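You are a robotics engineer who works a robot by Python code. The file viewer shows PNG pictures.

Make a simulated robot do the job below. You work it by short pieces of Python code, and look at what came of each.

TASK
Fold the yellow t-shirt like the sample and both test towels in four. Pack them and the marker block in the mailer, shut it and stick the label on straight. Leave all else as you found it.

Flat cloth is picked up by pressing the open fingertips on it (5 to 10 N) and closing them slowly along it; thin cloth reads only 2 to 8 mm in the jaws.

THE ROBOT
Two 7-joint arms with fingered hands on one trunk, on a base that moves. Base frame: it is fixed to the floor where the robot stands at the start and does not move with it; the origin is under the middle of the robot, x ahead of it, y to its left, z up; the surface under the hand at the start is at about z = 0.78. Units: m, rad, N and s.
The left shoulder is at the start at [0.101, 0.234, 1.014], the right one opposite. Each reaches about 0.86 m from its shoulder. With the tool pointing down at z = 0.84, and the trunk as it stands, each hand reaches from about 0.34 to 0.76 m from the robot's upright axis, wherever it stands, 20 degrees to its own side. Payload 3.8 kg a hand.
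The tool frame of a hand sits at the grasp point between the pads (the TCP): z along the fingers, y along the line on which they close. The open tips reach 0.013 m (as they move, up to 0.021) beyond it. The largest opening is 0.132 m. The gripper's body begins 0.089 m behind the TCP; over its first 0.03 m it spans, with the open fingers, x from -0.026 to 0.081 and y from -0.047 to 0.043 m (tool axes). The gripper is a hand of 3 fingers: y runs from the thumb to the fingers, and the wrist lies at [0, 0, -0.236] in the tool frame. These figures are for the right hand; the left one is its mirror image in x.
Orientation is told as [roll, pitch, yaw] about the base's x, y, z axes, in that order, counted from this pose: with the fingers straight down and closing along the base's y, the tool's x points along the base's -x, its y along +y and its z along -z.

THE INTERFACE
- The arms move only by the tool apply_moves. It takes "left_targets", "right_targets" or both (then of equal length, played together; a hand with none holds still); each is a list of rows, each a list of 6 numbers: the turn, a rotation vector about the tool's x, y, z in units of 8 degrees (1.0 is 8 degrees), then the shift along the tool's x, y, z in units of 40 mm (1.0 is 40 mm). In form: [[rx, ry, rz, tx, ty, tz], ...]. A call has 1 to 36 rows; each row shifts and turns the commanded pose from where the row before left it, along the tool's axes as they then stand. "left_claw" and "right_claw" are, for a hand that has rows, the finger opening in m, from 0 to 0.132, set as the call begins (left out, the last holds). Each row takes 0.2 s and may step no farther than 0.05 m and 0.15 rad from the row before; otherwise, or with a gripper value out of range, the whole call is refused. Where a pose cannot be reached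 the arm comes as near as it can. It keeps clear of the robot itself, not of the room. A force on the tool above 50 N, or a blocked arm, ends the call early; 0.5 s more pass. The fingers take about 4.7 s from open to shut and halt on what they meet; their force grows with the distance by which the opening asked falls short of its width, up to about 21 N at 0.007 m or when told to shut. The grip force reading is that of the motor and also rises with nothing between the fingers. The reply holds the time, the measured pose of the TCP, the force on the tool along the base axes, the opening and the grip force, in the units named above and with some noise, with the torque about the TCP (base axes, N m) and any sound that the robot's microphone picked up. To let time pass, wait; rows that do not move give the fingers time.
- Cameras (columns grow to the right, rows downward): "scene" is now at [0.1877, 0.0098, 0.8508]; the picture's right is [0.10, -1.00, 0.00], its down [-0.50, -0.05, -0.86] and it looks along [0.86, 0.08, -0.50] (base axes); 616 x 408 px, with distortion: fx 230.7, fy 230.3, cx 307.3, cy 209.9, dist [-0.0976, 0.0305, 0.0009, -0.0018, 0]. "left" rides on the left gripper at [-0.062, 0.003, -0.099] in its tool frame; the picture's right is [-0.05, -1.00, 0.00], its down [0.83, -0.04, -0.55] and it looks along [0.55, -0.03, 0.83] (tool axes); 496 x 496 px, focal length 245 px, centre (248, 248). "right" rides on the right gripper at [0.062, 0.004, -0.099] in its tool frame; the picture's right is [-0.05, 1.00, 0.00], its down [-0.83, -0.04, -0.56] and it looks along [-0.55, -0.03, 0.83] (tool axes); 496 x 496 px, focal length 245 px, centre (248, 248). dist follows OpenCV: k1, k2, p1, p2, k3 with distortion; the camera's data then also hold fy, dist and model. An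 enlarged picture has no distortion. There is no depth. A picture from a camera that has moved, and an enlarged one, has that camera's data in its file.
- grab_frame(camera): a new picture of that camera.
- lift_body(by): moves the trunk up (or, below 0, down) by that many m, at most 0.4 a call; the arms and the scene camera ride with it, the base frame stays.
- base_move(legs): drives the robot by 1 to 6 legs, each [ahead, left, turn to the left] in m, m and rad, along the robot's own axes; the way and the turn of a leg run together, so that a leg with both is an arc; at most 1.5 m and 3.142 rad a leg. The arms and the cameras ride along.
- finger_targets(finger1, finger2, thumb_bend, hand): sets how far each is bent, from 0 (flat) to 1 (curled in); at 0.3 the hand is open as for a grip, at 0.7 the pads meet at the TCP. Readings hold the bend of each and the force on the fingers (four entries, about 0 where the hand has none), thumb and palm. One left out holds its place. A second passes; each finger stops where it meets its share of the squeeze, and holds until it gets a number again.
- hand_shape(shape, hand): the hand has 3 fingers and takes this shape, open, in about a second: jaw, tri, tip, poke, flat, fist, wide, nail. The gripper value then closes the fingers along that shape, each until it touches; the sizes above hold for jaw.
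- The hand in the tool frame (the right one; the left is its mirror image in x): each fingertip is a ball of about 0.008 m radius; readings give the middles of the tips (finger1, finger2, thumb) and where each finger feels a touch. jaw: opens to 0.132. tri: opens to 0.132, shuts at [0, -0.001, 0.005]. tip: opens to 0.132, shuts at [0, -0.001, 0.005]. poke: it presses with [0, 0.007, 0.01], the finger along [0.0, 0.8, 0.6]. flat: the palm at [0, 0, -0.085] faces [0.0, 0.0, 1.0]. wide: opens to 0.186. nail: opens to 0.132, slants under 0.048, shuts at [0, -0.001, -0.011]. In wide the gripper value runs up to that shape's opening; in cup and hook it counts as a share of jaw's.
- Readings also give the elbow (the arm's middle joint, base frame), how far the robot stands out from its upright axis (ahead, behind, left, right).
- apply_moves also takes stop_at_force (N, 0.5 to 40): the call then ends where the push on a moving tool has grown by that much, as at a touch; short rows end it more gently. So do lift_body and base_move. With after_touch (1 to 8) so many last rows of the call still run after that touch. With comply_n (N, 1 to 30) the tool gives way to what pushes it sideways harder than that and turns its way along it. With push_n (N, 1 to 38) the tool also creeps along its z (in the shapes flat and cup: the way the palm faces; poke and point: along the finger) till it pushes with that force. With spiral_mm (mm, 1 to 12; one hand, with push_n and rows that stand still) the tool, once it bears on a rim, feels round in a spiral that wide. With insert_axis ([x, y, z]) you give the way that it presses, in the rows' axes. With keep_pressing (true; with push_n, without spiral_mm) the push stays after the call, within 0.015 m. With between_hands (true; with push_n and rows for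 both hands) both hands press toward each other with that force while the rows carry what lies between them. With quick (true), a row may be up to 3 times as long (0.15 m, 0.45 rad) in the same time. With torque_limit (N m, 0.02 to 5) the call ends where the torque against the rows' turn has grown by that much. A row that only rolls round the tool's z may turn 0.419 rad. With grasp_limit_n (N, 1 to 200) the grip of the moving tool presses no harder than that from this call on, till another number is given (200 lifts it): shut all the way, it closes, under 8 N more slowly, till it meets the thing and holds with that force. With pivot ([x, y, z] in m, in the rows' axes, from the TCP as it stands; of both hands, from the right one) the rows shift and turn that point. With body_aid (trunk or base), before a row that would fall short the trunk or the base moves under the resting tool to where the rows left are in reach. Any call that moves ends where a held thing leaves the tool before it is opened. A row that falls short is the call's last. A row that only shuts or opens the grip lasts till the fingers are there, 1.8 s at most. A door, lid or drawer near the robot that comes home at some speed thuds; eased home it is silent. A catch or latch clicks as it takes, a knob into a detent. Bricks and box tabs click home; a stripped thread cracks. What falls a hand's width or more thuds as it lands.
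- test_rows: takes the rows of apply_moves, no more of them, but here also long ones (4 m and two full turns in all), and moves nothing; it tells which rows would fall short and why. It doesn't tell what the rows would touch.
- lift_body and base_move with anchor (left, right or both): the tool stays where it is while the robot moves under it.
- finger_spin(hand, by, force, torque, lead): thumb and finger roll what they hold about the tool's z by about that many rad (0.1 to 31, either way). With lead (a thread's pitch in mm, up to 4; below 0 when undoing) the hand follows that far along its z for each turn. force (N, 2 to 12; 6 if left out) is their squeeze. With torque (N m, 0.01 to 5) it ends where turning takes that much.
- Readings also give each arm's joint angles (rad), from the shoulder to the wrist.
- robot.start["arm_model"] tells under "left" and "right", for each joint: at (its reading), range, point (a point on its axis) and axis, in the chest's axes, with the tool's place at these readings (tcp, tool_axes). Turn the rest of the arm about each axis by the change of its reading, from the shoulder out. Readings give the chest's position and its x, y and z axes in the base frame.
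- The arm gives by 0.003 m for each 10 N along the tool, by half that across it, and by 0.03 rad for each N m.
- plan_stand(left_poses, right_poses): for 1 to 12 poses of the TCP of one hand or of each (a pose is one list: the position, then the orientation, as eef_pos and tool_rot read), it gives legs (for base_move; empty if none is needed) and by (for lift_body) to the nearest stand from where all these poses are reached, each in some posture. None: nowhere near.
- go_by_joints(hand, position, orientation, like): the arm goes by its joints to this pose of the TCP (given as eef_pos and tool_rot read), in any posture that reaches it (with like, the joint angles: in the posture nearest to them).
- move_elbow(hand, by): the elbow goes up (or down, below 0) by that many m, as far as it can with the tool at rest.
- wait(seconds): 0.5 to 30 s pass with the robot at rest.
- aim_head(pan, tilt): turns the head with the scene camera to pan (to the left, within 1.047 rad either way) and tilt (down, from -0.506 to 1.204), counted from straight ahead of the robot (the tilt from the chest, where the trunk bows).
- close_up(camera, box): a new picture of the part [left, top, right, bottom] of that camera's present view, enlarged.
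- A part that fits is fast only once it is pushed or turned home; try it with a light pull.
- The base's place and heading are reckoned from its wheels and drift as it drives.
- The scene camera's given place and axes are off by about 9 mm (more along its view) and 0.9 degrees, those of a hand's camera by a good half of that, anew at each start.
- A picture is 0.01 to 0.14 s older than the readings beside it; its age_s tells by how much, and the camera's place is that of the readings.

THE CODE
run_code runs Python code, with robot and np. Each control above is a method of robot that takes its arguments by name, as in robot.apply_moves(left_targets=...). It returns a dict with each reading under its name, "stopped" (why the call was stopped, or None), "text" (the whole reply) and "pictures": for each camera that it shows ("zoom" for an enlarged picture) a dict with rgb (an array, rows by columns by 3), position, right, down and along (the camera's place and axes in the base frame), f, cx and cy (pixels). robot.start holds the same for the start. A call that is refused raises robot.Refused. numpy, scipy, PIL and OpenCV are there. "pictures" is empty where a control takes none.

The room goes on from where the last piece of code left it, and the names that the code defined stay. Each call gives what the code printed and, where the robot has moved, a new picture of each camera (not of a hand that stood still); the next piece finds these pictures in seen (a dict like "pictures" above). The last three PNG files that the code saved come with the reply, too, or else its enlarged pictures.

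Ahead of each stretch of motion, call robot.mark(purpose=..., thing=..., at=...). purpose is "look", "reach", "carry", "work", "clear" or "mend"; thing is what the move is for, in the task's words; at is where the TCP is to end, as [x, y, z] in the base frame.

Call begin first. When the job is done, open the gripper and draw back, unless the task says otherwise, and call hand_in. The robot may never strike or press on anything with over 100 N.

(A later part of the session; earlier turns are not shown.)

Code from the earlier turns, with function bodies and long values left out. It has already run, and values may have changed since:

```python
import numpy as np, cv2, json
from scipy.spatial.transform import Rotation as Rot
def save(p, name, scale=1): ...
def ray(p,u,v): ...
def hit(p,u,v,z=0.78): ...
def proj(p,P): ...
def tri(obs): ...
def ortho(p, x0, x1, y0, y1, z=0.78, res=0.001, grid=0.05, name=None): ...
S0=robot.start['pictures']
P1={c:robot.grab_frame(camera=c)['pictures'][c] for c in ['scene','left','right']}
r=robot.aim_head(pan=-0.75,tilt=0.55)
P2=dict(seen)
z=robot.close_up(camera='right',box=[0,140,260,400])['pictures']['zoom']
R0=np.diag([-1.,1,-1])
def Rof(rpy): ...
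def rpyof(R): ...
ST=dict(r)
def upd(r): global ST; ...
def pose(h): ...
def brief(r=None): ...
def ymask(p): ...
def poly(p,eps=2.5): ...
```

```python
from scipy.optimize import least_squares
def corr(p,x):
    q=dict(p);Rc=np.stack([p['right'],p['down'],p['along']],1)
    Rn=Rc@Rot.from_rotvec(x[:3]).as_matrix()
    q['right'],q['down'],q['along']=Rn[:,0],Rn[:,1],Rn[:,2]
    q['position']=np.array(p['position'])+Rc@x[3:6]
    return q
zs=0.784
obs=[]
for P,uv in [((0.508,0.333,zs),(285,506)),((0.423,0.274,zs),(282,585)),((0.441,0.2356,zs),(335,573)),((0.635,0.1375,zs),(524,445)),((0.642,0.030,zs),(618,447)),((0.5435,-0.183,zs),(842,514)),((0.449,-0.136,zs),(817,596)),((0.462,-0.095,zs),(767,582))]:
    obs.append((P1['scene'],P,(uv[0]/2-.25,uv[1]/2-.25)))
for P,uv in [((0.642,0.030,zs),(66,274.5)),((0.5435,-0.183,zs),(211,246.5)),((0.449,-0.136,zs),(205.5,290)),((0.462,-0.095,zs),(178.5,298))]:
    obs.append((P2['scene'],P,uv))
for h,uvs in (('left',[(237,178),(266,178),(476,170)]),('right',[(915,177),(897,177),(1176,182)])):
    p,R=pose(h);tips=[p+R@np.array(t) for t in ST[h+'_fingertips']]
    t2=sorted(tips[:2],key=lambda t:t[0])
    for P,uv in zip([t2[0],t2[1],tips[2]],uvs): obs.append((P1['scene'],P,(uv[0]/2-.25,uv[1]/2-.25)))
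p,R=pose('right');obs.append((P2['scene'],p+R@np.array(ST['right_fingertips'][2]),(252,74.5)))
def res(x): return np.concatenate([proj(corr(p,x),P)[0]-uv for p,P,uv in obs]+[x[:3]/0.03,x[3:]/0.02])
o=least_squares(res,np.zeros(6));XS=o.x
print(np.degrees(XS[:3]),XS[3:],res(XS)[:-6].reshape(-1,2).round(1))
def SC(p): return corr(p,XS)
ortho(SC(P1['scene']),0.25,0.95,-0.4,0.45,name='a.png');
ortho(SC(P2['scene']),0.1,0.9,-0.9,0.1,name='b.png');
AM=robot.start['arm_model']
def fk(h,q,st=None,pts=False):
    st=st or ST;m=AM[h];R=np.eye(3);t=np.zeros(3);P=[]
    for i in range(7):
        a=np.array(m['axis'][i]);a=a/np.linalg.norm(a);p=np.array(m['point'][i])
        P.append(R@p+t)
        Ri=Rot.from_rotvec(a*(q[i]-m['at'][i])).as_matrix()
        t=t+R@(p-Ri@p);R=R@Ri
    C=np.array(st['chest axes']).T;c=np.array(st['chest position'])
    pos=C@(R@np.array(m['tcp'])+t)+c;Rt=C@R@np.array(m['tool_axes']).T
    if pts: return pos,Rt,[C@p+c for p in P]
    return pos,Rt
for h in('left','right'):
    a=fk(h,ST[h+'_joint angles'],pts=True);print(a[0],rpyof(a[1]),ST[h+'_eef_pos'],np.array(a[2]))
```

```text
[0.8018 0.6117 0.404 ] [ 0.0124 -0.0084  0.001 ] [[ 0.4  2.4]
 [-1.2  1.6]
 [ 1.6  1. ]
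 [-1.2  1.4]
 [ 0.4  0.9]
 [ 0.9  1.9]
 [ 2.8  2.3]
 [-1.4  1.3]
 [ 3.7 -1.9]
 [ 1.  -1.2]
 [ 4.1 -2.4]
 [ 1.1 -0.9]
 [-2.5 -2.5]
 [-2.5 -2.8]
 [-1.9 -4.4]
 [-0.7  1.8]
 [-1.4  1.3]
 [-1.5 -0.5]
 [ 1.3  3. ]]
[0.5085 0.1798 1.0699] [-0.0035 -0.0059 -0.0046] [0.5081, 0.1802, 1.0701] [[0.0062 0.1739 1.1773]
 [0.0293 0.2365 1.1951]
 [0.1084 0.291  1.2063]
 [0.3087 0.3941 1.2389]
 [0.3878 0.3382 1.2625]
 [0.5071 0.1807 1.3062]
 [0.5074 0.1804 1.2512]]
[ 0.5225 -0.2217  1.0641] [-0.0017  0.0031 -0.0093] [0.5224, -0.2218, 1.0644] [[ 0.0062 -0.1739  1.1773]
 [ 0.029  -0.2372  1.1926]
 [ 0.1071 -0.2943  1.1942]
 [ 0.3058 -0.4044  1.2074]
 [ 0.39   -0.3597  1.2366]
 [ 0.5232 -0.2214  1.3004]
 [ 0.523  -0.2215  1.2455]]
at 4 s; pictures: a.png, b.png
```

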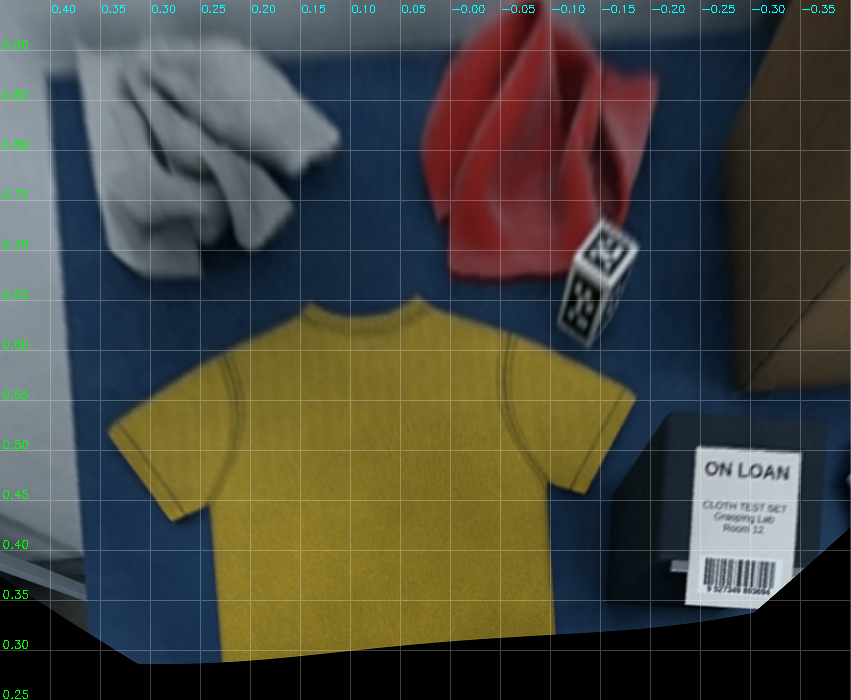

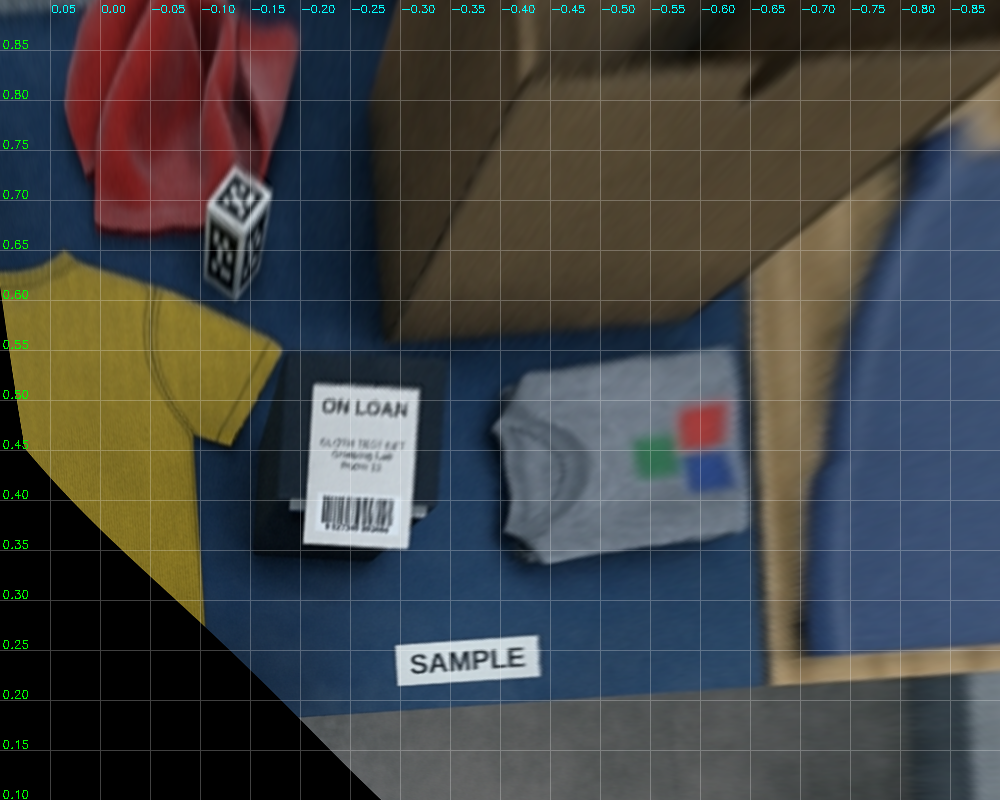

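```python
from scipy.spatial.transform import Slerp
from scipy.interpolate import CubicSpline, PchipInterpolator
D=np.radians
def Ryaw(yaw,roll=0,pitch=0): return Rof([D(roll),D(pitch),D(yaw)])
def torows(p0,R0_,seq):
    rows=[];p,R=p0,R0_
    for q,Q in seq:
        rv=Rot.from_matrix(R.T@Q).as_rotvec();t=R.T@(np.array(q)-p)
        rows.append([float(a) for a in list(rv/D(8))+list(t/0.04)]);p,R=np.array(q,float),Q
    return rows
def T(**kw):
    a={h+'_targets':torows(*pose(h),s) for h,s in kw.items()}
    r=robot.test_rows(**a);return r['text']
SO=np.array([0.195,0.0515]);SA=D(4.2)
def sh(u,v,z): return np.array([SO[0]+u*np.cos(SA)-v*np.sin(SA),SO[1]+u*np.sin(SA)+v*np.cos(SA),z])
zt=0.795
for b in [(-0.12,0.06),(-0.17,0.06)]:
    B=np.array([b[0],b[1],0])
    print('BASE',b)
    L=[(sh(.32,.23,zt+.1)-B,Ryaw(4)),(sh(.32,.23,zt)-B,Ryaw(4)),(sh(.32,.085,zt+.1)-B,Ryaw(4)),(sh(.32,-.06,zt)-B,Ryaw(4))]
    Rr=[(sh(.025,.145,zt+.1)-B,Ryaw(4)),(sh(.025,.145,zt)-B,Ryaw(4)),(sh(.025,.085,zt+.05)-B,Ryaw(4)),(sh(.025,.025,zt)-B,Ryaw(4))]
    print(T(left=L,right=Rr))
    Rr=[(sh(.32,-.23,zt+.1)-B,Ryaw(4)),(sh(.32,-.23,zt)-B,Ryaw(4)),(sh(.32,-.085,zt+.1)-B,Ryaw(4)),(sh(.32,.06,zt)-B,Ryaw(4))]
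    L=[(sh(.025,-.145,zt+.1)-B,Ryaw(4)),(sh(.025,-.145,zt)-B,Ryaw(4)),(sh(.025,-.085,zt+.05)-B,Ryaw(4)),(sh(.025,-.025,zt)-B,Ryaw(4))]
    print(T(left=L,right=Rr))
o=[0,0,D(4)]
r=robot.plan_stand(left_poses=[list(sh(.32,.23,zt))+o,list(sh(.32,-.06,zt))+o,list(sh(.025,-.145,zt))+o],right_poses=[list(sh(.025,.145,zt))+o,list(sh(.32,-.23,zt))+o,list(sh(.32,.06,zt))+o])
print(r['text'])
```

```text
BASE (-0.12, 0.06)
left hand would fall short: row 4 (row 4: the arm is stretched; short by 0.154 m and 0.0 rad; the last pose is in reach with the trunk moved by -0.1 m; with body_aid the robot looks for a place from which the rows are in reach)
left fingertips at the last pose, as now bent (base frame): [[0.647, 0.03, 0.791], [0.623, 0.029, 0.791], [0.645, -0.119, 0.792]]
right fingertips at the last pose, as now bent (base frame): [[0.321, 0.091, 0.791], [0.344, 0.093, 0.791], [0.343, -0.056, 0.792]]
left hand would fall short: row 1, 2 (row 1: the arm would meet the other arm; short by 0.01 m and 0.0 rad; another posture of the arm reaches the last pose; with body_aid the robot looks for a place from which the rows are in reach)
right hand would fall short: row 1, 2, 3, 4 (row 1: the arm is stretched; short by 0.005 m and 0.0 rad; the last pose is in reach with the trunk moved by -0.15 m; with body_aid the robot looks for a place from which the rows are in reach)
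left fingertips at the last pose, as now bent (base frame): [[0.35, 0.043, 0.79], [0.326, 0.042, 0.79], [0.348, -0.106, 0.791]]
right fingertips at the last pose, as now bent (base frame): [[0.612, 0.148, 0.791], [0.636, 0.15, 0.791], [0.635, 0.0, 0.792]]
BASE (-0.17, 0.06)
left hand would fall short: row 1, 2, 3, 4 (row 1: the arm is stretched; short by 0.025 m and 0.0 rad; no clear posture reaches the last pose from here; it does with the base 0.1 m ahead and 0.0 to the left and the trunk moved by -0.15; with body_aid the robot looks for a place from which the rows are in reach)
left fingertips at the last pose, as now bent (base frame): [[0.697, 0.03, 0.791], [0.673, 0.029, 0.791], [0.695, -0.119, 0.792]]
right fingertips at the last pose, as now bent (base frame): [[0.371, 0.091, 0.791], [0.394, 0.093, 0.791], [0.393, -0.056, 0.792]]
right hand would fall short: row 1, 2, 3, 4 (row 1: the arm is stretched; short by 0.068 m and 0.017 rad; no clear posture reaches the last pose from here; it does with the base 0.1 m ahead and 0.0 to the left and the trunk moved by -0.15; with body_aid the robot looks for a place from which the rows are in reach)
left fingertips at the last pose, as now bent (base frame): [[0.4, 0.043, 0.79], [0.376, 0.042, 0.79], [0.398, -0.106, 0.791]]
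right fingertips at the last pose, as now bent (base frame): [[0.662, 0.148, 0.791], [0.686, 0.15, 0.791], [0.685, 0.0, 0.792]]
legs: []
by: -0.2
at 4 s; pictures: scene
```

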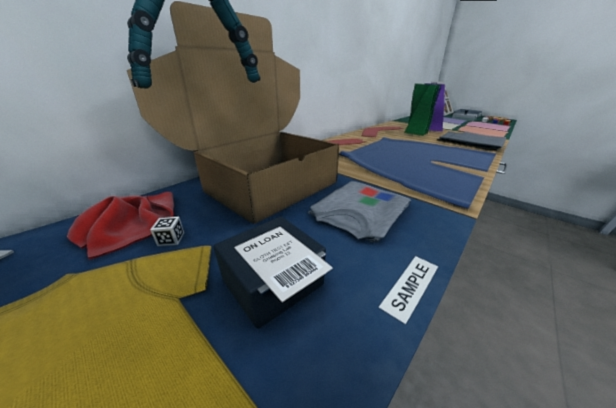

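```python
z=robot.close_up(camera='left',box=[140,260,420,496])['pictures']['zoom'];save(z,'a.png',1.6)
z=robot.close_up(camera='left',box=[0,100,250,496])['pictures']['zoom'];save(z,'b.png',1.6)
def chest(zc,base=(0,0,0)):
    f=(zc-1.0081)/(1.1802-1.0081)
    x=0.0541+f*(-0.0136-0.0541);a=D(32.1+f*(8.2-32.1))
    Rb=Rot.from_euler('z',base[2]).as_matrix()
    C=Rb@Rot.from_euler('y',a).as_matrix()
    return {'chest axes':C.T,'chest position':Rb@np.array([x,0,zc])+np.array([base[0],base[1],0])}
def ik(h,p,R,st=None,q0=None,w=0.01):
    q0=np.array(q0 if q0 is not None else ST[h+'_joint angles']);rg=np.array(AM[h]['range'])
    def f(q):
        a,B=fk(h,q,st);return np.concatenate([(a-p)*10,Rot.from_matrix(B@R.T).as_rotvec()*2,(q-q0)*w])
    o=least_squares(f,np.clip(q0,rg[:,0]+.03,rg[:,1]-.03),bounds=(rg[:,0]+.02,rg[:,1]-.02))
    a,B,P=fk(h,o.x,st,True)
    return o.x,np.linalg.norm(a-p),np.linalg.norm(Rot.from_matrix(B@R.T).as_rotvec()),P
for zc in(1.18,1.12,1.06):
  for b in[(-0.05,0.06,0),(-0.10,0.06,0),(-0.15,0.06,0)]:
    st=chest(zc,b);out=[]
    for h,p in[('left',sh(.32,.23,zt)),('left',sh(.32,-.06,zt)),('right',sh(.025,.145,zt))]:
        q,e,er,P=ik(h,p,Ryaw(4),st);out.append('e=%.3f q4=%.2f el=%s'%(e,q[3],np.round(P[3]-[b[0],b[1],0],2)))
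    print(zc,b,out)
```

```text
1.18 (-0.05, 0.06, 0) ['e=0.000 q4=1.22 el=[0.3  0.39 1.11]', 'e=0.003 q4=0.19 el=[0.31 0.09 1.11]', 'e=0.000 q4=1.63 el=[ 0.29 -0.16  1.02]']
1.18 (-0.1, 0.06, 0) ['e=0.000 q4=0.84 el=[0.32 0.34 1.11]', 'e=0.022 q4=0.19 el=[0.31 0.1  1.11]', 'e=0.000 q4=1.49 el=[ 0.3  -0.16  1.03]']
1.18 (-0.15, 0.06, 0) ['e=0.007 q4=0.19 el=[0.34 0.24 1.11]', 'e=0.044 q4=0.19 el=[0.32 0.11 1.11]', 'e=0.000 q4=1.32 el=[ 0.31 -0.16  1.05]']
1.12 (-0.05, 0.06, 0) ['e=0.000 q4=1.45 el=[0.31 0.42 1.07]', 'e=0.000 q4=0.81 el=[0.37 0.17 1.07]', 'e=0.000 q4=1.77 el=[ 0.32 -0.15  0.97]']
1.12 (-0.1, 0.06, 0) ['e=0.000 q4=1.16 el=[0.34 0.39 1.07]', 'e=0.006 q4=0.19 el=[0.34 0.09 1.08]', 'e=0.000 q4=1.65 el=[ 0.34 -0.16  0.99]']
1.12 (-0.15, 0.06, 0) ['e=0.000 q4=0.73 el=[0.36 0.32 1.07]', 'e=0.026 q4=0.19 el=[0.35 0.1  1.08]', 'e=0.000 q4=1.51 el=[ 0.34 -0.16  1.  ]']
1.06 (-0.05, 0.06, 0) ['e=0.000 q4=1.62 el=[0.33 0.44 1.03]', 'e=0.000 q4=1.07 el=[0.4  0.2  1.03]', 'e=0.000 q4=1.87 el=[ 0.36 -0.13  0.93]']
1.06 (-0.1, 0.06, 0) ['e=0.000 q4=1.36 el=[0.35 0.41 1.03]', 'e=0.000 q4=0.63 el=[0.39 0.15 1.04]', 'e=0.000 q4=1.76 el=[ 0.37 -0.14  0.95]']
1.06 (-0.15, 0.06, 0) ['e=0.000 q4=1.03 el=[0.37 0.37 1.04]', 'e=0.012 q4=0.19 el=[0.37 0.1  1.05]', 'e=0.000 q4=1.63 el=[ 0.38 -0.15  0.96]']
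at 4 s; pictures: a.png, b.png
```

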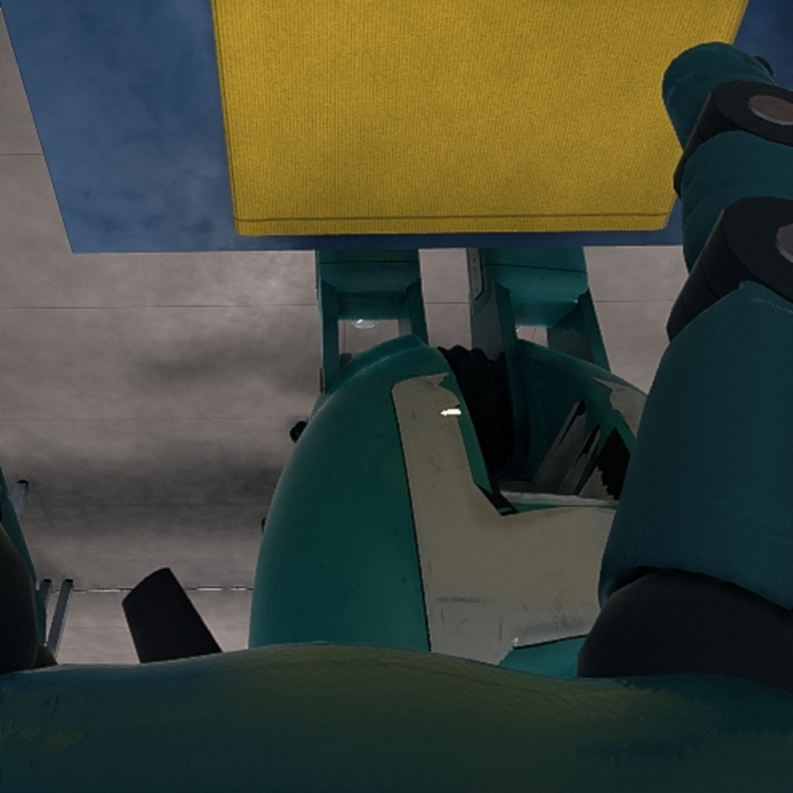

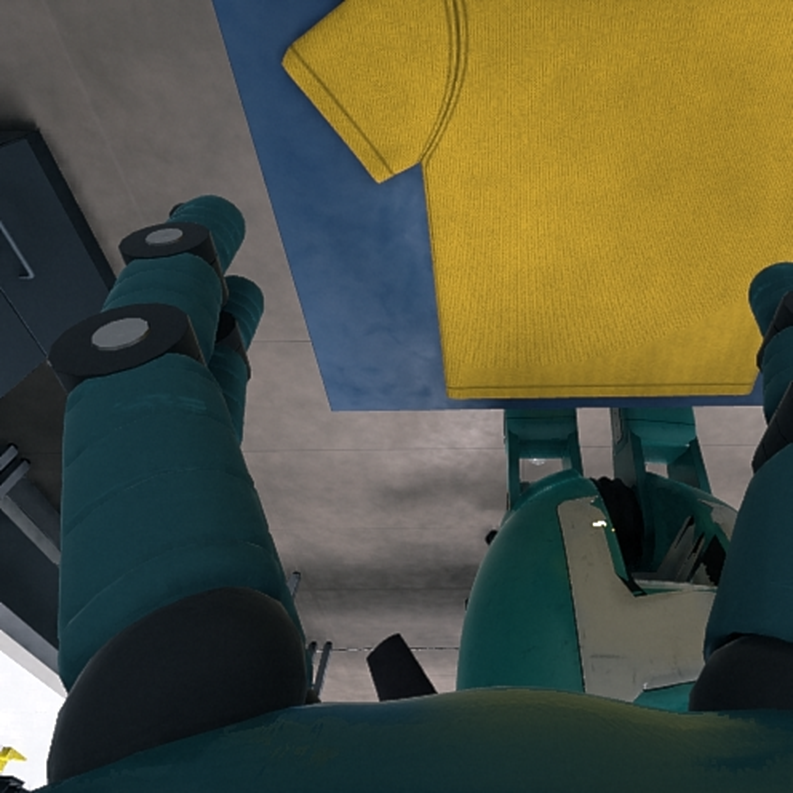

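```python
for b in [(0,0),(0,0.06),(-0.04,0.06)]:
    B=np.array([b[0],b[1],0])
    print('BASE',b)
    L=[(sh(.32,.23,zt+.1)-B,Ryaw(4)),(sh(.32,.23,zt)-B,Ryaw(4)),(sh(.32,.085,zt+.1)-B,Ryaw(4)),(sh(.32,-.06,zt)-B,Ryaw(4))]
    Rr=[(sh(.025,.145,zt+.1)-B,Ryaw(4)),(sh(.025,.145,zt)-B,Ryaw(4)),(sh(.025,.085,zt+.05)-B,Ryaw(4)),(sh(.025,.025,zt)-B,Ryaw(4))]
    print([l for l in T(left=L,right=Rr).split('\n') if 'fingertips' not in l])
    Rr=[(sh(.32,-.23,zt+.1)-B,Ryaw(4)),(sh(.32,-.23,zt)-B,Ryaw(4)),(sh(.32,-.085,zt+.1)-B,Ryaw(4)),(sh(.32,.06,zt)-B,Ryaw(4))]
    L=[(sh(.025,-.145,zt+.1)-B,Ryaw(4)),(sh(.025,-.145,zt)-B,Ryaw(4)),(sh(.025,-.085,zt+.05)-B,Ryaw(4)),(sh(.025,-.025,zt)-B,Ryaw(4))]
    print([l for l in T(left=L,right=Rr).split('\n') if 'fingertips' not in l])
```

```text
BASE (0, 0)
['every row is in reach']
["left hand would fall short: row 3, 4 (row 3: the arm would meet the robot's body; short by 0.034 m and 0.0 rad; another posture of the arm reaches the last pose; with body_aid the robot looks for a place from which the rows are in reach)", 'right hand would fall short: row 4 (row 4: the arm would meet the other arm; short by 0.032 m and 0.0 rad; the last pose is in reach with the trunk moved by -0.15 m; with body_aid the robot looks for a place from which the rows are in reach)']
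BASE (0, 0.06)
['every row is in reach']
["left hand would fall short: row 4 (row 4: the arm would meet the robot's body; short by 0.039 m and 0.0 rad; another posture of the arm reaches the last pose; with body_aid the robot looks for a place from which the rows are in reach)"]
BASE (-0.04, 0.06)
['every row is in reach']
['right hand would fall short: row 4 (row 4: the arm is stretched; short by 0.007 m and 0.0 rad; the last pose is in reach with the trunk moved by -0.1 m; with body_aid the robot looks for a place from which the rows are in reach)']
at 4 s; pictures: scene
```

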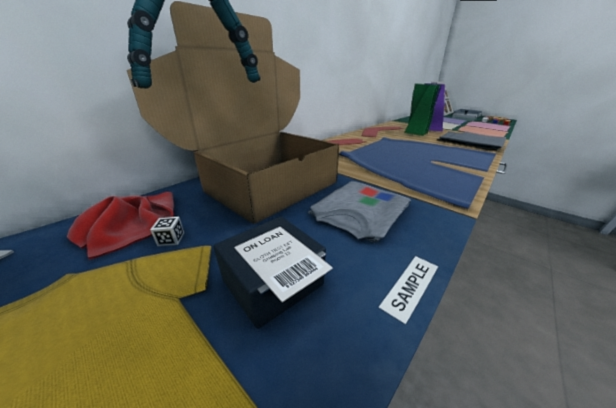

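```python
robot.mark(purpose='reach',thing='yellow t-shirt',at=[0.46,0.27,1.04])
r=upd(robot.base_move(legs=[[-0.04,0.04,0.07]]));brief(r)
r=upd(robot.lift_body(by=-0.03));brief(r)
r=upd(robot.aim_head(pan=0,tilt=1.0));brief(r)
def snap(cams=('scene','left','right')):
    out={}
    for c in cams:
        r=upd(robot.grab_frame(camera=c));out[c]=r['pictures'][c]
    return out
P3=snap()
ortho(P3['left'],0.1,0.7,-0.3,0.45,z=0.784,name='a.png');
ortho(SC(P3['scene']),0.1,0.9,-0.4,0.45,z=0.784,name='b.png');
for n,p in [('L',P3['left']),('R',P3['right']),('S',SC(P3['scene']))]:
    print(n,p['position'])
    for u,v in poly(p): print('   ',u,v,hit(p,u,v,0.784)[:2])
```

```text
t=6.0 stop=None base=[-0.0417, 0.034, 0.07] chest=[-0.0529, 0.0359, 1.1803]
 l p=[0.4557, 0.2521, 1.0703] rpy=[-0.2 -0.3  3.7] F=[0.0, 0.2, 0.0] w=0.1319 g=0.1 ff=[0.0, 0.0, 0.0, 0.0, 0.0, 0.0] q=[1.641, 0.955, -1.075, 1.503, -1.468, 1.784, -0.653]
 r p=[0.4972, -0.1482, 1.0641] rpy=[-0.2  0.1  3.5] F=[0.0, -0.1, -0.1] w=0.1319 g=0.1 ff=[0.0, 0.0, 0.1, 0.1, 0.1, 0.0] q=[1.511, 0.948, -0.888, 1.438, 1.545, -1.895, -0.757]
t=7.0 stop=None base=[-0.0419, 0.0342, 0.071] chest=[-0.0296, 0.0385, 1.152]
 l p=[0.4544, 0.2527, 1.0414] rpy=[-0.3 -0.6  3.7] F=[0.3, 0.1, -0.4] w=0.1319 g=0.2 ff=[0.0, 0.0, 0.0, 0.0, 0.0, 0.0] q=[1.677, 1.007, -0.934, 1.632, -1.503, 1.859, -0.567]
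 r p=[0.4965, -0.1476, 1.0349] rpy=[-0.4  0.1  3.5] F=[-0.1, -0.5, -0.5] w=0.1319 g=0.0 ff=[0.0, 0.0, 0.1, 0.1, 0.0, 0.0] q=[1.52, 0.965, -0.698, 1.564, 1.482, -2.014, -0.684]
t=8.5 stop=None base=[-0.0418, 0.0342, 0.071] chest=[-0.0293, 0.0384, 1.152]
 l p=[0.4549, 0.2525, 1.0402] rpy=[-0.3 -0.5  3.7] F=[-0.2, 0.0, 0.1] w=0.1319 g=0.1 ff=[0.0, 0.0, 0.0, 0.0, 0.0, 0.0] q=[1.676, 1.007, -0.934, 1.628, -1.503, 1.859, -0.569]
 r p=[0.4966, -0.1477, 1.0347] rpy=[-0.4  0.2  3.5] F=[0.0, -0.2, -0.4] w=0.1319 g=0.0 ff=[0.1, 0.1, 0.0, 0.0, 0.1, 0.0] q=[1.522, 0.965, -0.698, 1.562, 1.482, -2.016, -0.684]
L [0.5158 0.26   1.1398]
    495 0 [0.6223 0.011 ]
    316 0 [0.6001 0.1971]
    259 30 [0.5696 0.2528]
    192 76 [0.5193 0.326 ]
    187 87 [0.5076 0.3321]
    230 161 [0.4269 0.2736]
    253 153 [0.4413 0.2428]
    258 157 [0.4368 0.2352]
    251 291 [0.1851 0.2135]
    379 295 [ 0.2034 -0.0408]
    378 276 [ 0.2501 -0.019 ]
    381 270 [ 0.2645 -0.0187]
    373 247 [0.3115 0.0161]
    375 239 [0.3274 0.0192]
    384 231 [0.3441 0.0105]
    404 233 [ 0.3443 -0.0245]
    415 247 [ 0.3199 -0.0565]
    433 257 [ 0.3034 -0.0989]
    488 165 [ 0.4642 -0.0919]
    495 168 [ 0.4615 -0.1047]
R [ 0.4344 -0.1471  1.1349]
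    294 0 [ 0.3611 -0.103 ]
    290 109 [ 0.4587 -0.0968]
    286 111 [ 0.4609 -0.1016]
    259 101 [ 0.4506 -0.1358]
    224 176 [ 0.5437 -0.1828]
    277 205 [ 0.5875 -0.1032]
    341 226 [0.6225 0.003 ]
    353 234 [0.6371 0.026 ]
    376 225 [0.6198 0.0588]
    406 223 [0.6155 0.1055]
    392 207 [0.5883 0.074 ]
    391 195 [0.569 0.066]
    394 188 [0.5582 0.0668]
    408 178 [0.5431 0.0818]
    425 180 [0.5457 0.1073]
    440 193 [0.5649 0.1375]
    463 197 [0.5707 0.1746]
    472 203 [0.58   0.1929]
    473 209 [0.5898 0.1995]
    495 202 [0.5779 0.2267]
    495 0 [0.3592 0.1023]
S [0.1504 0.0383 0.9738]
    447 84 [ 0.5492 -0.1805]
    407 71 [ 0.5866 -0.1182]
    323 54 [0.6397 0.0343]
    305 58 [0.6185 0.0679]
    267 55 [0.6283 0.1417]
    146 84 [0.5155 0.3314]
    154 113 [0.4322 0.2773]
    181 109 [0.4424 0.2394]
    182 113 [0.4324 0.2339]
    97 292 [0.1827 0.2157]
    328 296 [0.1941 0.0232]
    484 289 [ 0.2043 -0.1102]
    409 112 [ 0.455  -0.0935]
    414 107 [ 0.4693 -0.1041]
    435 113 [ 0.4575 -0.1332]
at 8 s; pictures: scene, right, left, a.png, b.png
```

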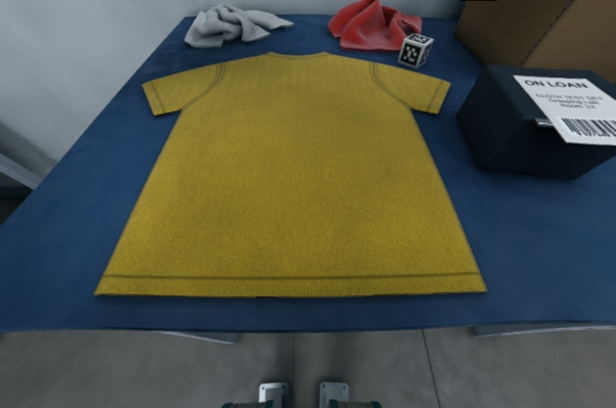

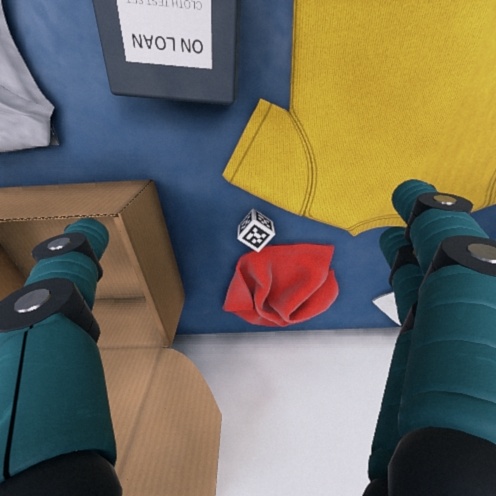

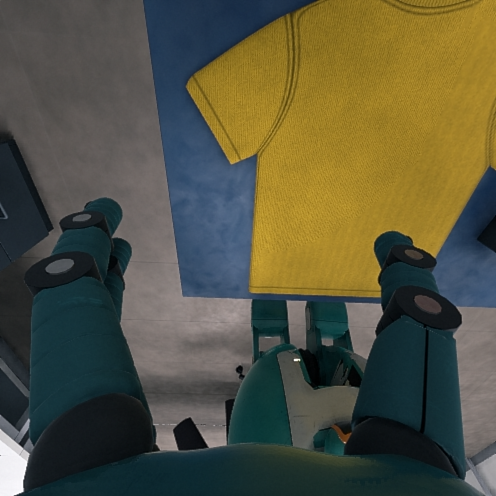

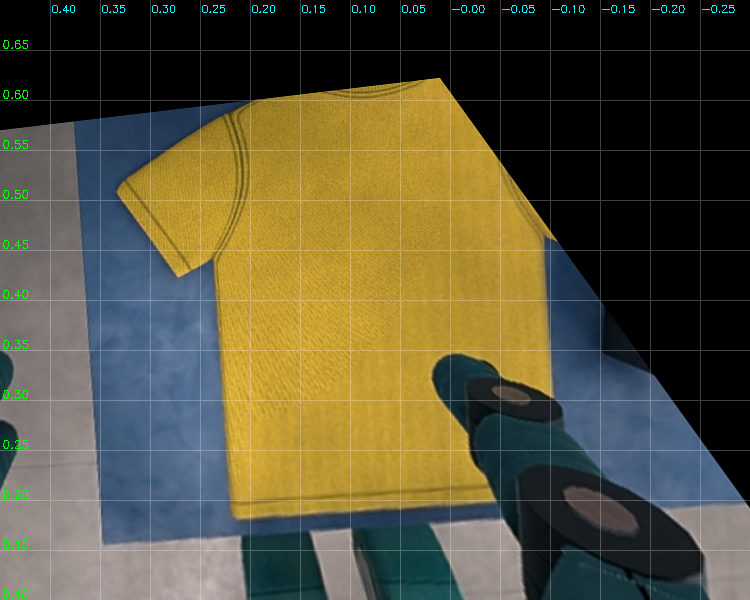

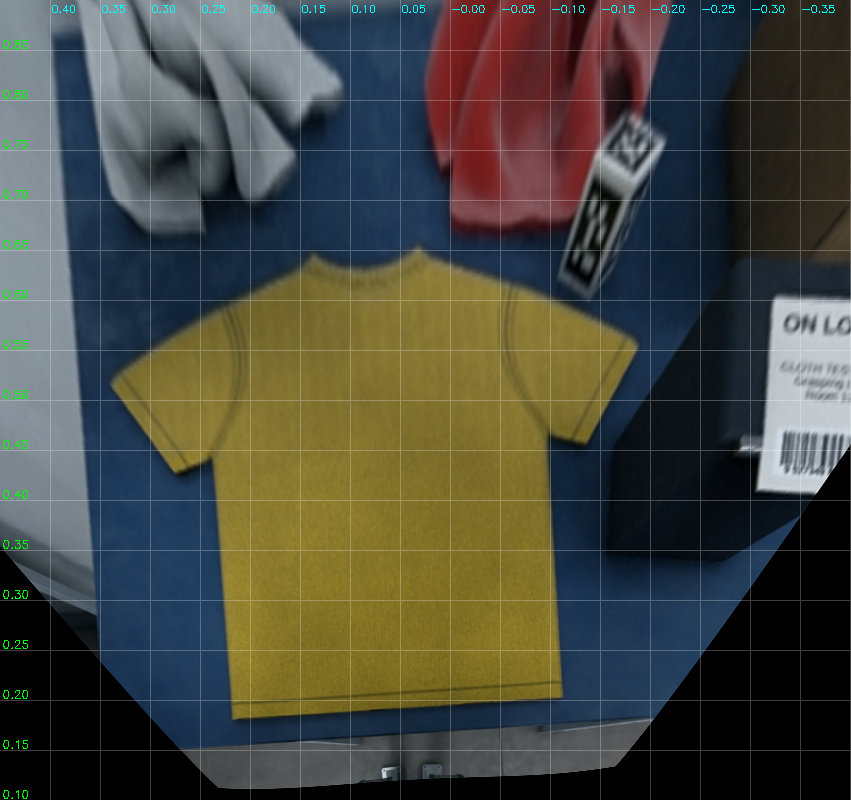

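```python
for P,uv in [((0.508,0.333,zs),(142,84)),((0.423,0.274,zs),(153,115)),((0.441,0.2356,zs),(182,110)),((0.635,0.1375,zs),(271,52.5)),((0.642,0.030,zs),(325,52.5)),((0.5435,-0.183,zs),(451,82.5)),((0.449,-0.136,zs),(438,115)),((0.462,-0.095,zs),(410,109)),((0.183,0.215,zs),(94.5,294)),((0.205,-0.111,zs),(486.5,291))]:
    obs.append((P3['scene'],P,uv))
o=least_squares(res,XS);XS=o.x
print(np.degrees(XS[:3]),XS[3:],np.abs(res(XS)[:-6]).mean())
def ease(n,a=0.25,b=None):
    b=a if b is None else b
    t=(np.arange(2000)+.5)/2000;v=np.ones_like(t)
    if a>0: v=np.minimum(v,np.sin(np.clip(t/a,0,1)*np.pi/2))
    if b>0: v=np.minimum(v,np.sin(np.clip((1-t)/b,0,1)*np.pi/2))
    s=np.cumsum(v);s/=s[-1]
    return np.interp(np.arange(1,n+1)/n,(np.arange(2000)+1)/2000,s)
def curve(p0,R0_,wps):
    P=[np.array(p0,float)];Rs=[R0_]
    for w in wps:
        P.append(np.array(w[0],float));Rs.append(w[1] if w[1] is not None else Rs[-1])
    P=np.array(P);RR=Rot.from_matrix(np.array(Rs))
    d=[max(np.linalg.norm(P[i+1]-P[i]),0.3*(RR[i].inv()*RR[i+1]).magnitude(),1e-4) for i in range(len(P)-1)]
    s=np.concatenate([[0],np.cumsum(d)]);L=s[-1];s/=L
    f=PchipInterpolator(s,P) if len(P)>2 else (lambda t:P[0]+np.outer(t,P[1]-P[0]))
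    sl=Slerp(s,RR)
    return (lambda t:list(zip(f(np.clip(t,0,1)),sl(np.clip(t,0,1)).as_matrix()))),L
def okrows(rows):
    a=np.array(rows);return np.linalg.norm(a[:,3:],axis=1).max()*.04<0.049 and np.linalg.norm(a[:,:3],axis=1).max()*D(8)<0.147
def plan(left=None,right=None,v=0.15,n=None,a=0.25,b=None):
    C={h:curve(*pose(h),w) for h,w in(('left',left),('right',right)) if w}
    if n is None: n=max(2,int(np.ceil(max(c[1] for c in C.values())/v/0.2*1.2)))
    while True:
        seqs={h:c[0](ease(n,a,b)) for h,c in C.items()}
        if all(okrows(torows(*pose(h),s)) for h,s in seqs.items()): return seqs
        n+=1
def tst(seqs):
    n=len(next(iter(seqs.values())));idx=range(n) if n<=36 else np.unique(np.linspace(0,n-1,36).round().astype(int))
    t=T(**{h:[s[i] for i in idx] for h,s in seqs.items()})
    return [l for l in t.split('\n') if 'fingertips' not in l]
def run(seqs,lc=None,rc=None,hold=0,check=True,quiet=False,**kw):
    if check:
        t=tst(seqs)
        if any('short' in l for l in t): print('NOT RUN',t);raise RuntimeError('unreachable')
    seqs={h:list(s)+[s[-1]]*hold for h,s in seqs.items()}
    n=len(next(iter(seqs.values())));i=0
    while i<n:
        a={h+'_targets':torows(*pose(h),s[i:i+36]) for h,s in seqs.items()}
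        if lc is not None: a['left_claw']=lc
        if rc is not None: a['right_claw']=rc
        r=upd(robot.apply_moves(**a,**kw));i+=36
        if r['stopped']: break
    if not quiet: brief(r)
    extra=[l for l in r['text'].split('\n') if ':' not in l or l.split(':')[0] not in r]
    if extra: print('  |',extra)
    return r
def go(left=None,right=None,v=0.15,n=None,a=0.25,b=None,**kw): return run(plan(left,right,v,n,a,b),**kw)
def still(hs,n,lc=None,rc=None,**kw):
    return run({h:[pose(h)]*n for h in hs},lc=lc,rc=rc,check=False,**kw)
def tips(h):
    p,R=pose(h);return np.array([p+R@np.array(t) for t in ST[h+'_fingertips']])
SO=np.array([0.194,0.052]);SA=D(4.0)
robot.mark(purpose='reach',thing='yellow t-shirt, left sleeve and left hem corner',at=list(sh(.323,.224,.80)))
r=go(left=[(sh(.323,.224,.88),Ryaw(4)),(sh(.323,.224,.818),Ryaw(4))],right=[(sh(.06,.09,.92),Ryaw(4)),(sh(.026,.135,.85),Ryaw(4)),(sh(.026,.135,.818),Ryaw(4))],n=19,lc=0.032,rc=0.032)
print(ST['left_fingertips'],ST['right_fingertips']);print(tips('left'),tips('right'))
```

```text
[0.588  0.6062 0.3879] [ 0.0126 -0.0098  0.002 ] 1.5023793213281091
t=12.8 stop=None base=[-0.0418, 0.0342, 0.071] chest=[-0.0293, 0.0384, 1.1519]
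 l p=[0.5, 0.299, 0.8182] rpy=[0.3 0.2 4.2] F=[0.1, 0.2, -0.1] w=0.0312 g=0.1 ff=[0.0, 0.1, 0.1, 0.0, 0.0, 0.1] q=[1.395, 0.913, -1.145, 1.389, -1.744, 1.463, -0.805]
 r p=[0.2112, 0.1891, 0.818] rpy=[ 0.2 -0.2  4.1] F=[0.0, -0.1, -0.3] w=0.0321 g=0.1 ff=[0.0, 0.1, 0.0, 0.0, 0.0, 0.0] q=[1.674, 0.136, -1.447, 1.784, 1.318, -1.487, 0.429]
[[-0.0119, 0.024, 0.0048], [0.0121, 0.0238, 0.0044], [-0.0001, -0.0262, 0.004]] [[0.0123, 0.0242, 0.0047], [-0.0117, 0.0251, 0.0047], [0.0001, -0.0251, 0.004]]
[[0.5101 0.3238 0.8135]
 [0.4862 0.3219 0.814 ]
 [0.502  0.2729 0.8141]] [[0.1972 0.2124 0.8133]
 [0.2211 0.215  0.8134]
 [0.2129 0.1641 0.8139]]
at 13 s; pictures: scene, right, left
```

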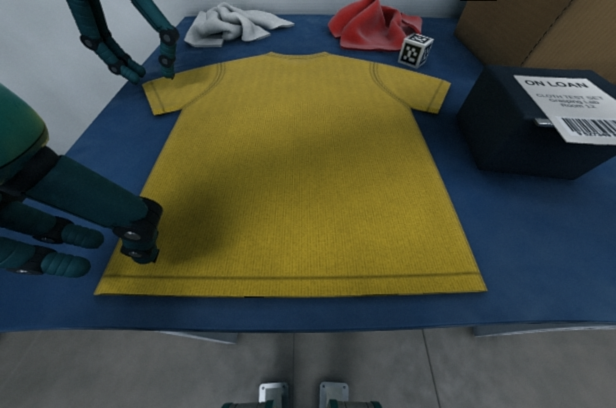

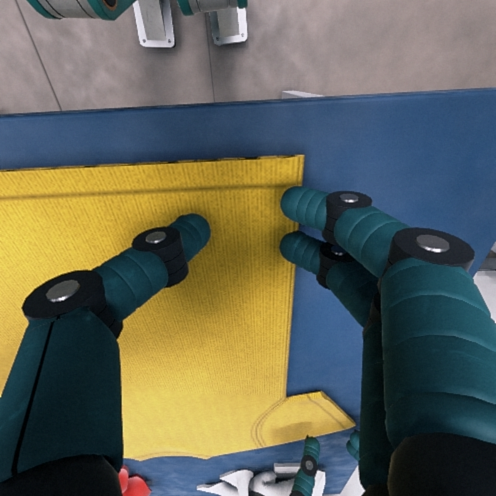

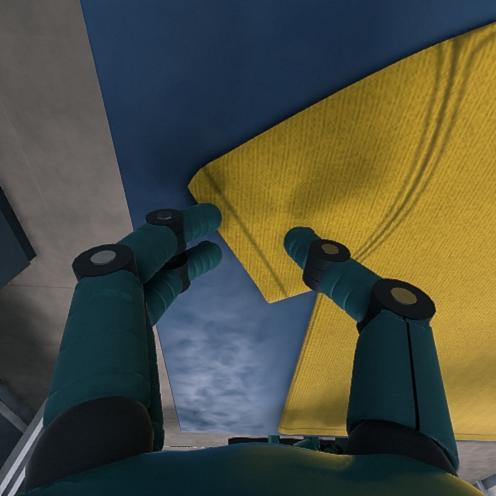

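```python
def draw(p,pts,name,sc=2,col=(255,0,0)):
    im=cv2.resize(np.ascontiguousarray(p['rgb']).astype(np.uint8),None,fx=sc,fy=sc,interpolation=cv2.INTER_CUBIC)
    for u,v in proj(p,np.array(pts)):
        if abs(u)<5000 and abs(v)<5000: cv2.circle(im,(int((u+.5)*sc),int((v+.5)*sc)),4,col,-1)
    save(im,name)
P4=dict(seen)
for h,nm in(('left','a.png'),('right','b.png')):
    t=tips(h);t2=t.copy();t2[:,2]=0.784;draw(seen[h],np.vstack([t,t2]),nm)
print(tri([(P4['left'],189,186),(P3['left'],186,85),(S0['left'],69.5,159.5)]))
print(tri([(P4['left'],269,303),(P3['left'],231,164),(S0['left'],157,248),(P2['left'],189,191)]))
print(hit(P4['right'],304.5,155,0.784),tri([(P4['right'],304.5,155),(P3['left'],250,293),(S0['left'],215.5,375)]))
```

```text
(array([0.5097, 0.3342, 0.7812]), [0.7426609852405374, 0.4277251460496005, 0.48973526533931094])
(array([0.422 , 0.2724, 0.7814]), [0.5103412679942153, 0.369758155708038, 0.3468100990855559, 0.10581201730083532])
[0.1792 0.219  0.784 ] (array([0.1795, 0.2165, 0.7832]), [5.080856503751601, 0.9375336543700654, 0.9498786056315317])
at 13 s; pictures: a.png, b.png
```

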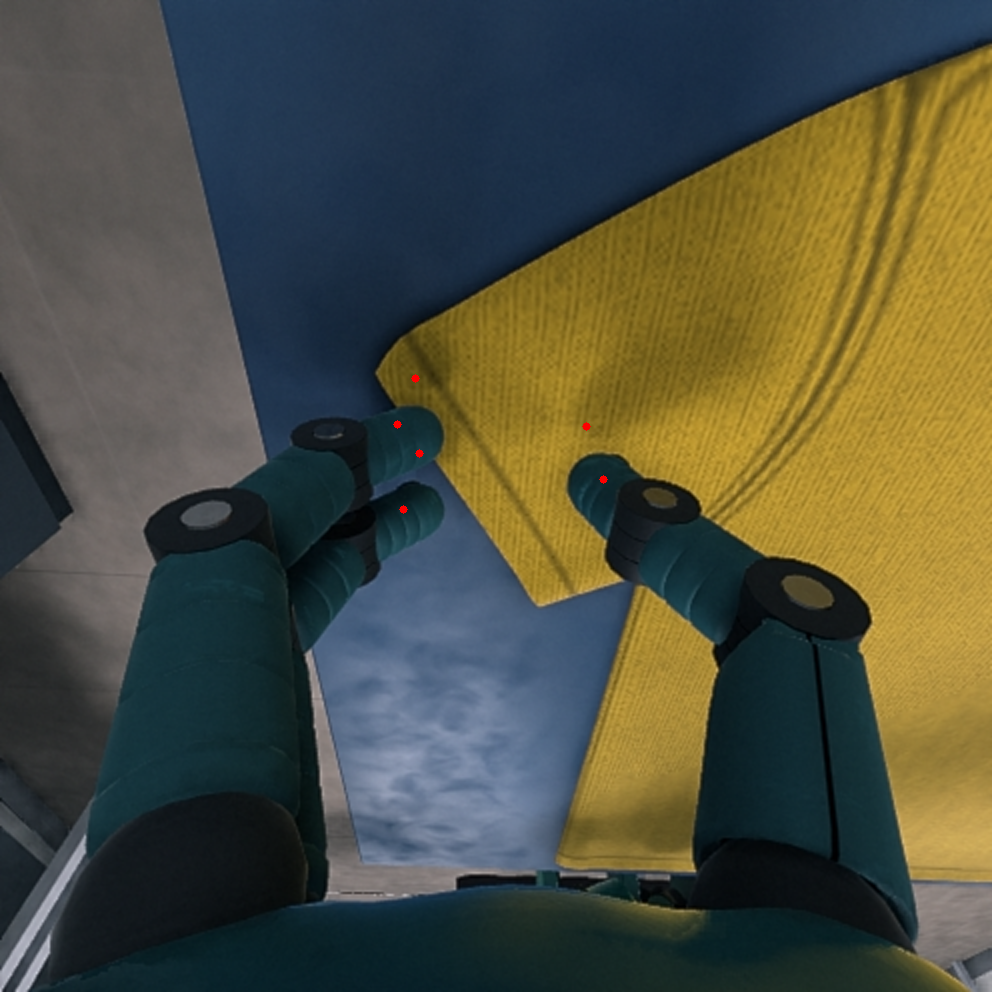

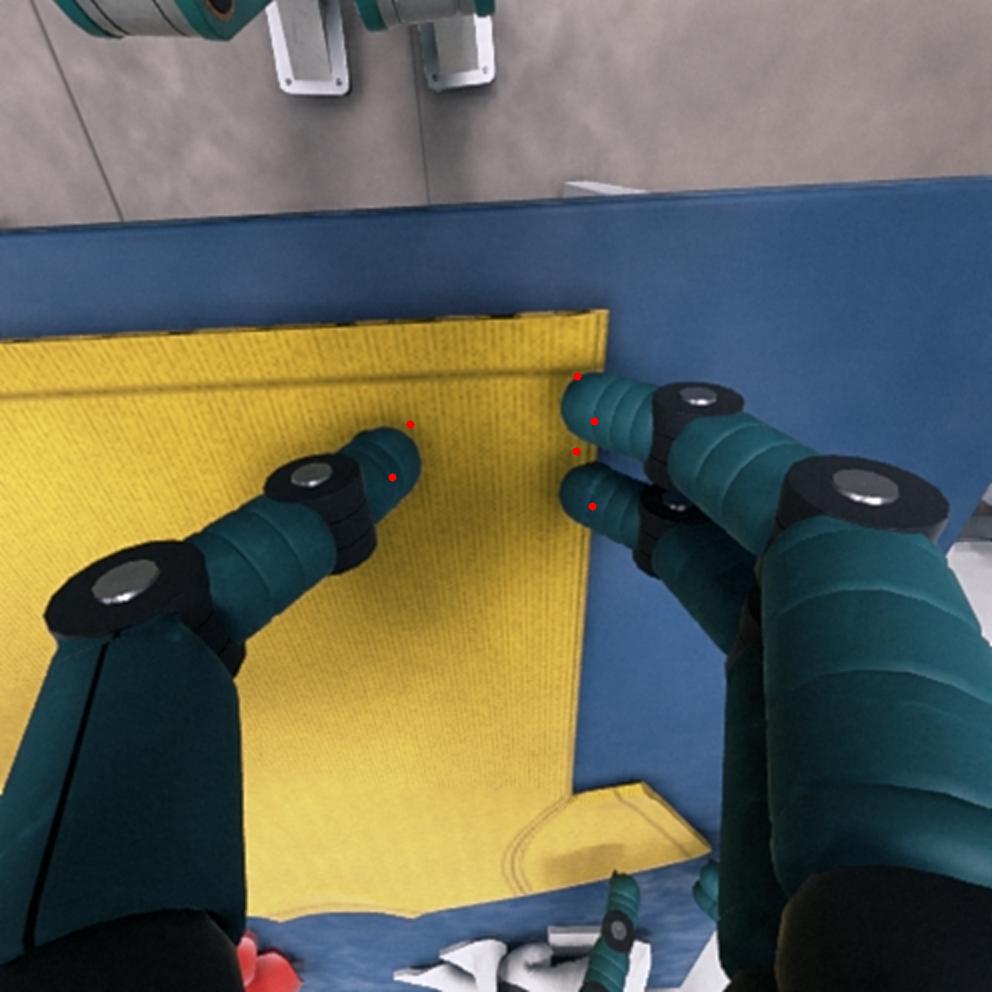

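```python
r=go(left=[(sh(.326,.225,.798),Ryaw(4))],right=[(sh(.024,.138,.798),Ryaw(4))],n=3)
r=still(['left','right'],4,push_n=6)
ev=np.array([-np.sin(SA),np.cos(SA),0]);eu=np.array([np.cos(SA),np.sin(SA),0]);ez=np.array([0,0,1.])
sq={}
for h in('left','right'):
    p,R=pose(h);sq[h]=[(p-ev*0.012*min(1,(i+1)/6),R) for i in range(9)]
r=run(sq,lc=0,rc=0,push_n=6,check=False)
print(ST['left_fingertips'],ST['right_fingertips'])
for c,nm,box in(('left','a.png',[150,150,350,350]),('right','b.png',[150,130,350,330])):
    save(robot.close_up(camera=c,box=box)['pictures']['zoom'],nm,1.4)
```

```text
t=13.7 stop=None base=[-0.0418, 0.0342, 0.071] chest=[-0.0298, 0.0382, 1.152]
 l p=[0.5035, 0.2987, 0.7997] rpy=[-0.3  0.2  3.7] F=[-1.0, 0.5, 4.0] w=0.0314 g=0.1 ff=[0.0, 0.0, 0.1, 0.0, 0.0, 0.0] q=[1.374, 0.887, -1.152, 1.346, -1.756, 1.426, -0.84]
 r p=[0.2077, 0.1915, 0.7987] rpy=[ 0.2 -0.3  4.1] F=[0.2, -0.2, -0.3] w=0.0321 g=0.0 ff=[0.0, 0.0, 0.1, 0.0, 0.0, 0.1] q=[1.644, 0.115, -1.48, 1.758, 1.283, -1.461, 0.426]
t=15.0 stop=None base=[-0.0418, 0.0341, 0.071] chest=[-0.0302, 0.0378, 1.152]
 l p=[0.5036, 0.2979, 0.7994] rpy=[-0.3  0.1  3.7] F=[-0.6, 0.6, 6.0] w=0.0316 g=0.1 ff=[0.0, 0.1, 0.1, 0.1, 0.0, 0.1] q=[1.372, 0.887, -1.152, 1.344, -1.756, 1.424, -0.84]
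 r p=[0.2079, 0.1909, 0.7929] rpy=[0.  0.2 4.1] F=[-0.6, -0.9, 9.7] w=0.0328 g=0.1 ff=[0.0, 0.1, 0.1, 0.1, 0.0, 0.0] q=[1.634, 0.112, -1.487, 1.742, 1.283, -1.456, 0.414]
t=17.3 stop=None base=[-0.0418, 0.0341, 0.07] chest=[-0.0295, 0.0377, 1.1517]
 l p=[0.5043, 0.2852, 0.7997] rpy=[-0.4  0.1  3.6] F=[0.1, 0.0, 4.4] w=0.0 g=21.6 ff=[0.0, 0.1, 0.0, 0.0, 0.1, 0.1] q=[1.382, 0.866, -1.155, 1.347, -1.761, 1.429, -0.815]
 r p=[0.2089, 0.1797, 0.7935] rpy=[0.2 0.1 4.1] F=[0.5, -0.5, 5.4] w=0.0 g=20.9 ff=[0.0, 0.0, 0.0, 0.0, 0.0, 0.0] q=[1.627, 0.147, -1.491, 1.791, 1.274, -1.456, 0.426]
[[-0.0118, 0.0042, 0.0052], [0.0121, 0.0051, 0.0058], [0.0003, -0.0076, 0.0041]] [[0.0123, 0.0046, 0.0053], [-0.0128, 0.0043, 0.006], [0.0004, -0.0084, 0.0035]]
at 18 s; pictures: scene, right, left, a.png, b.png
```

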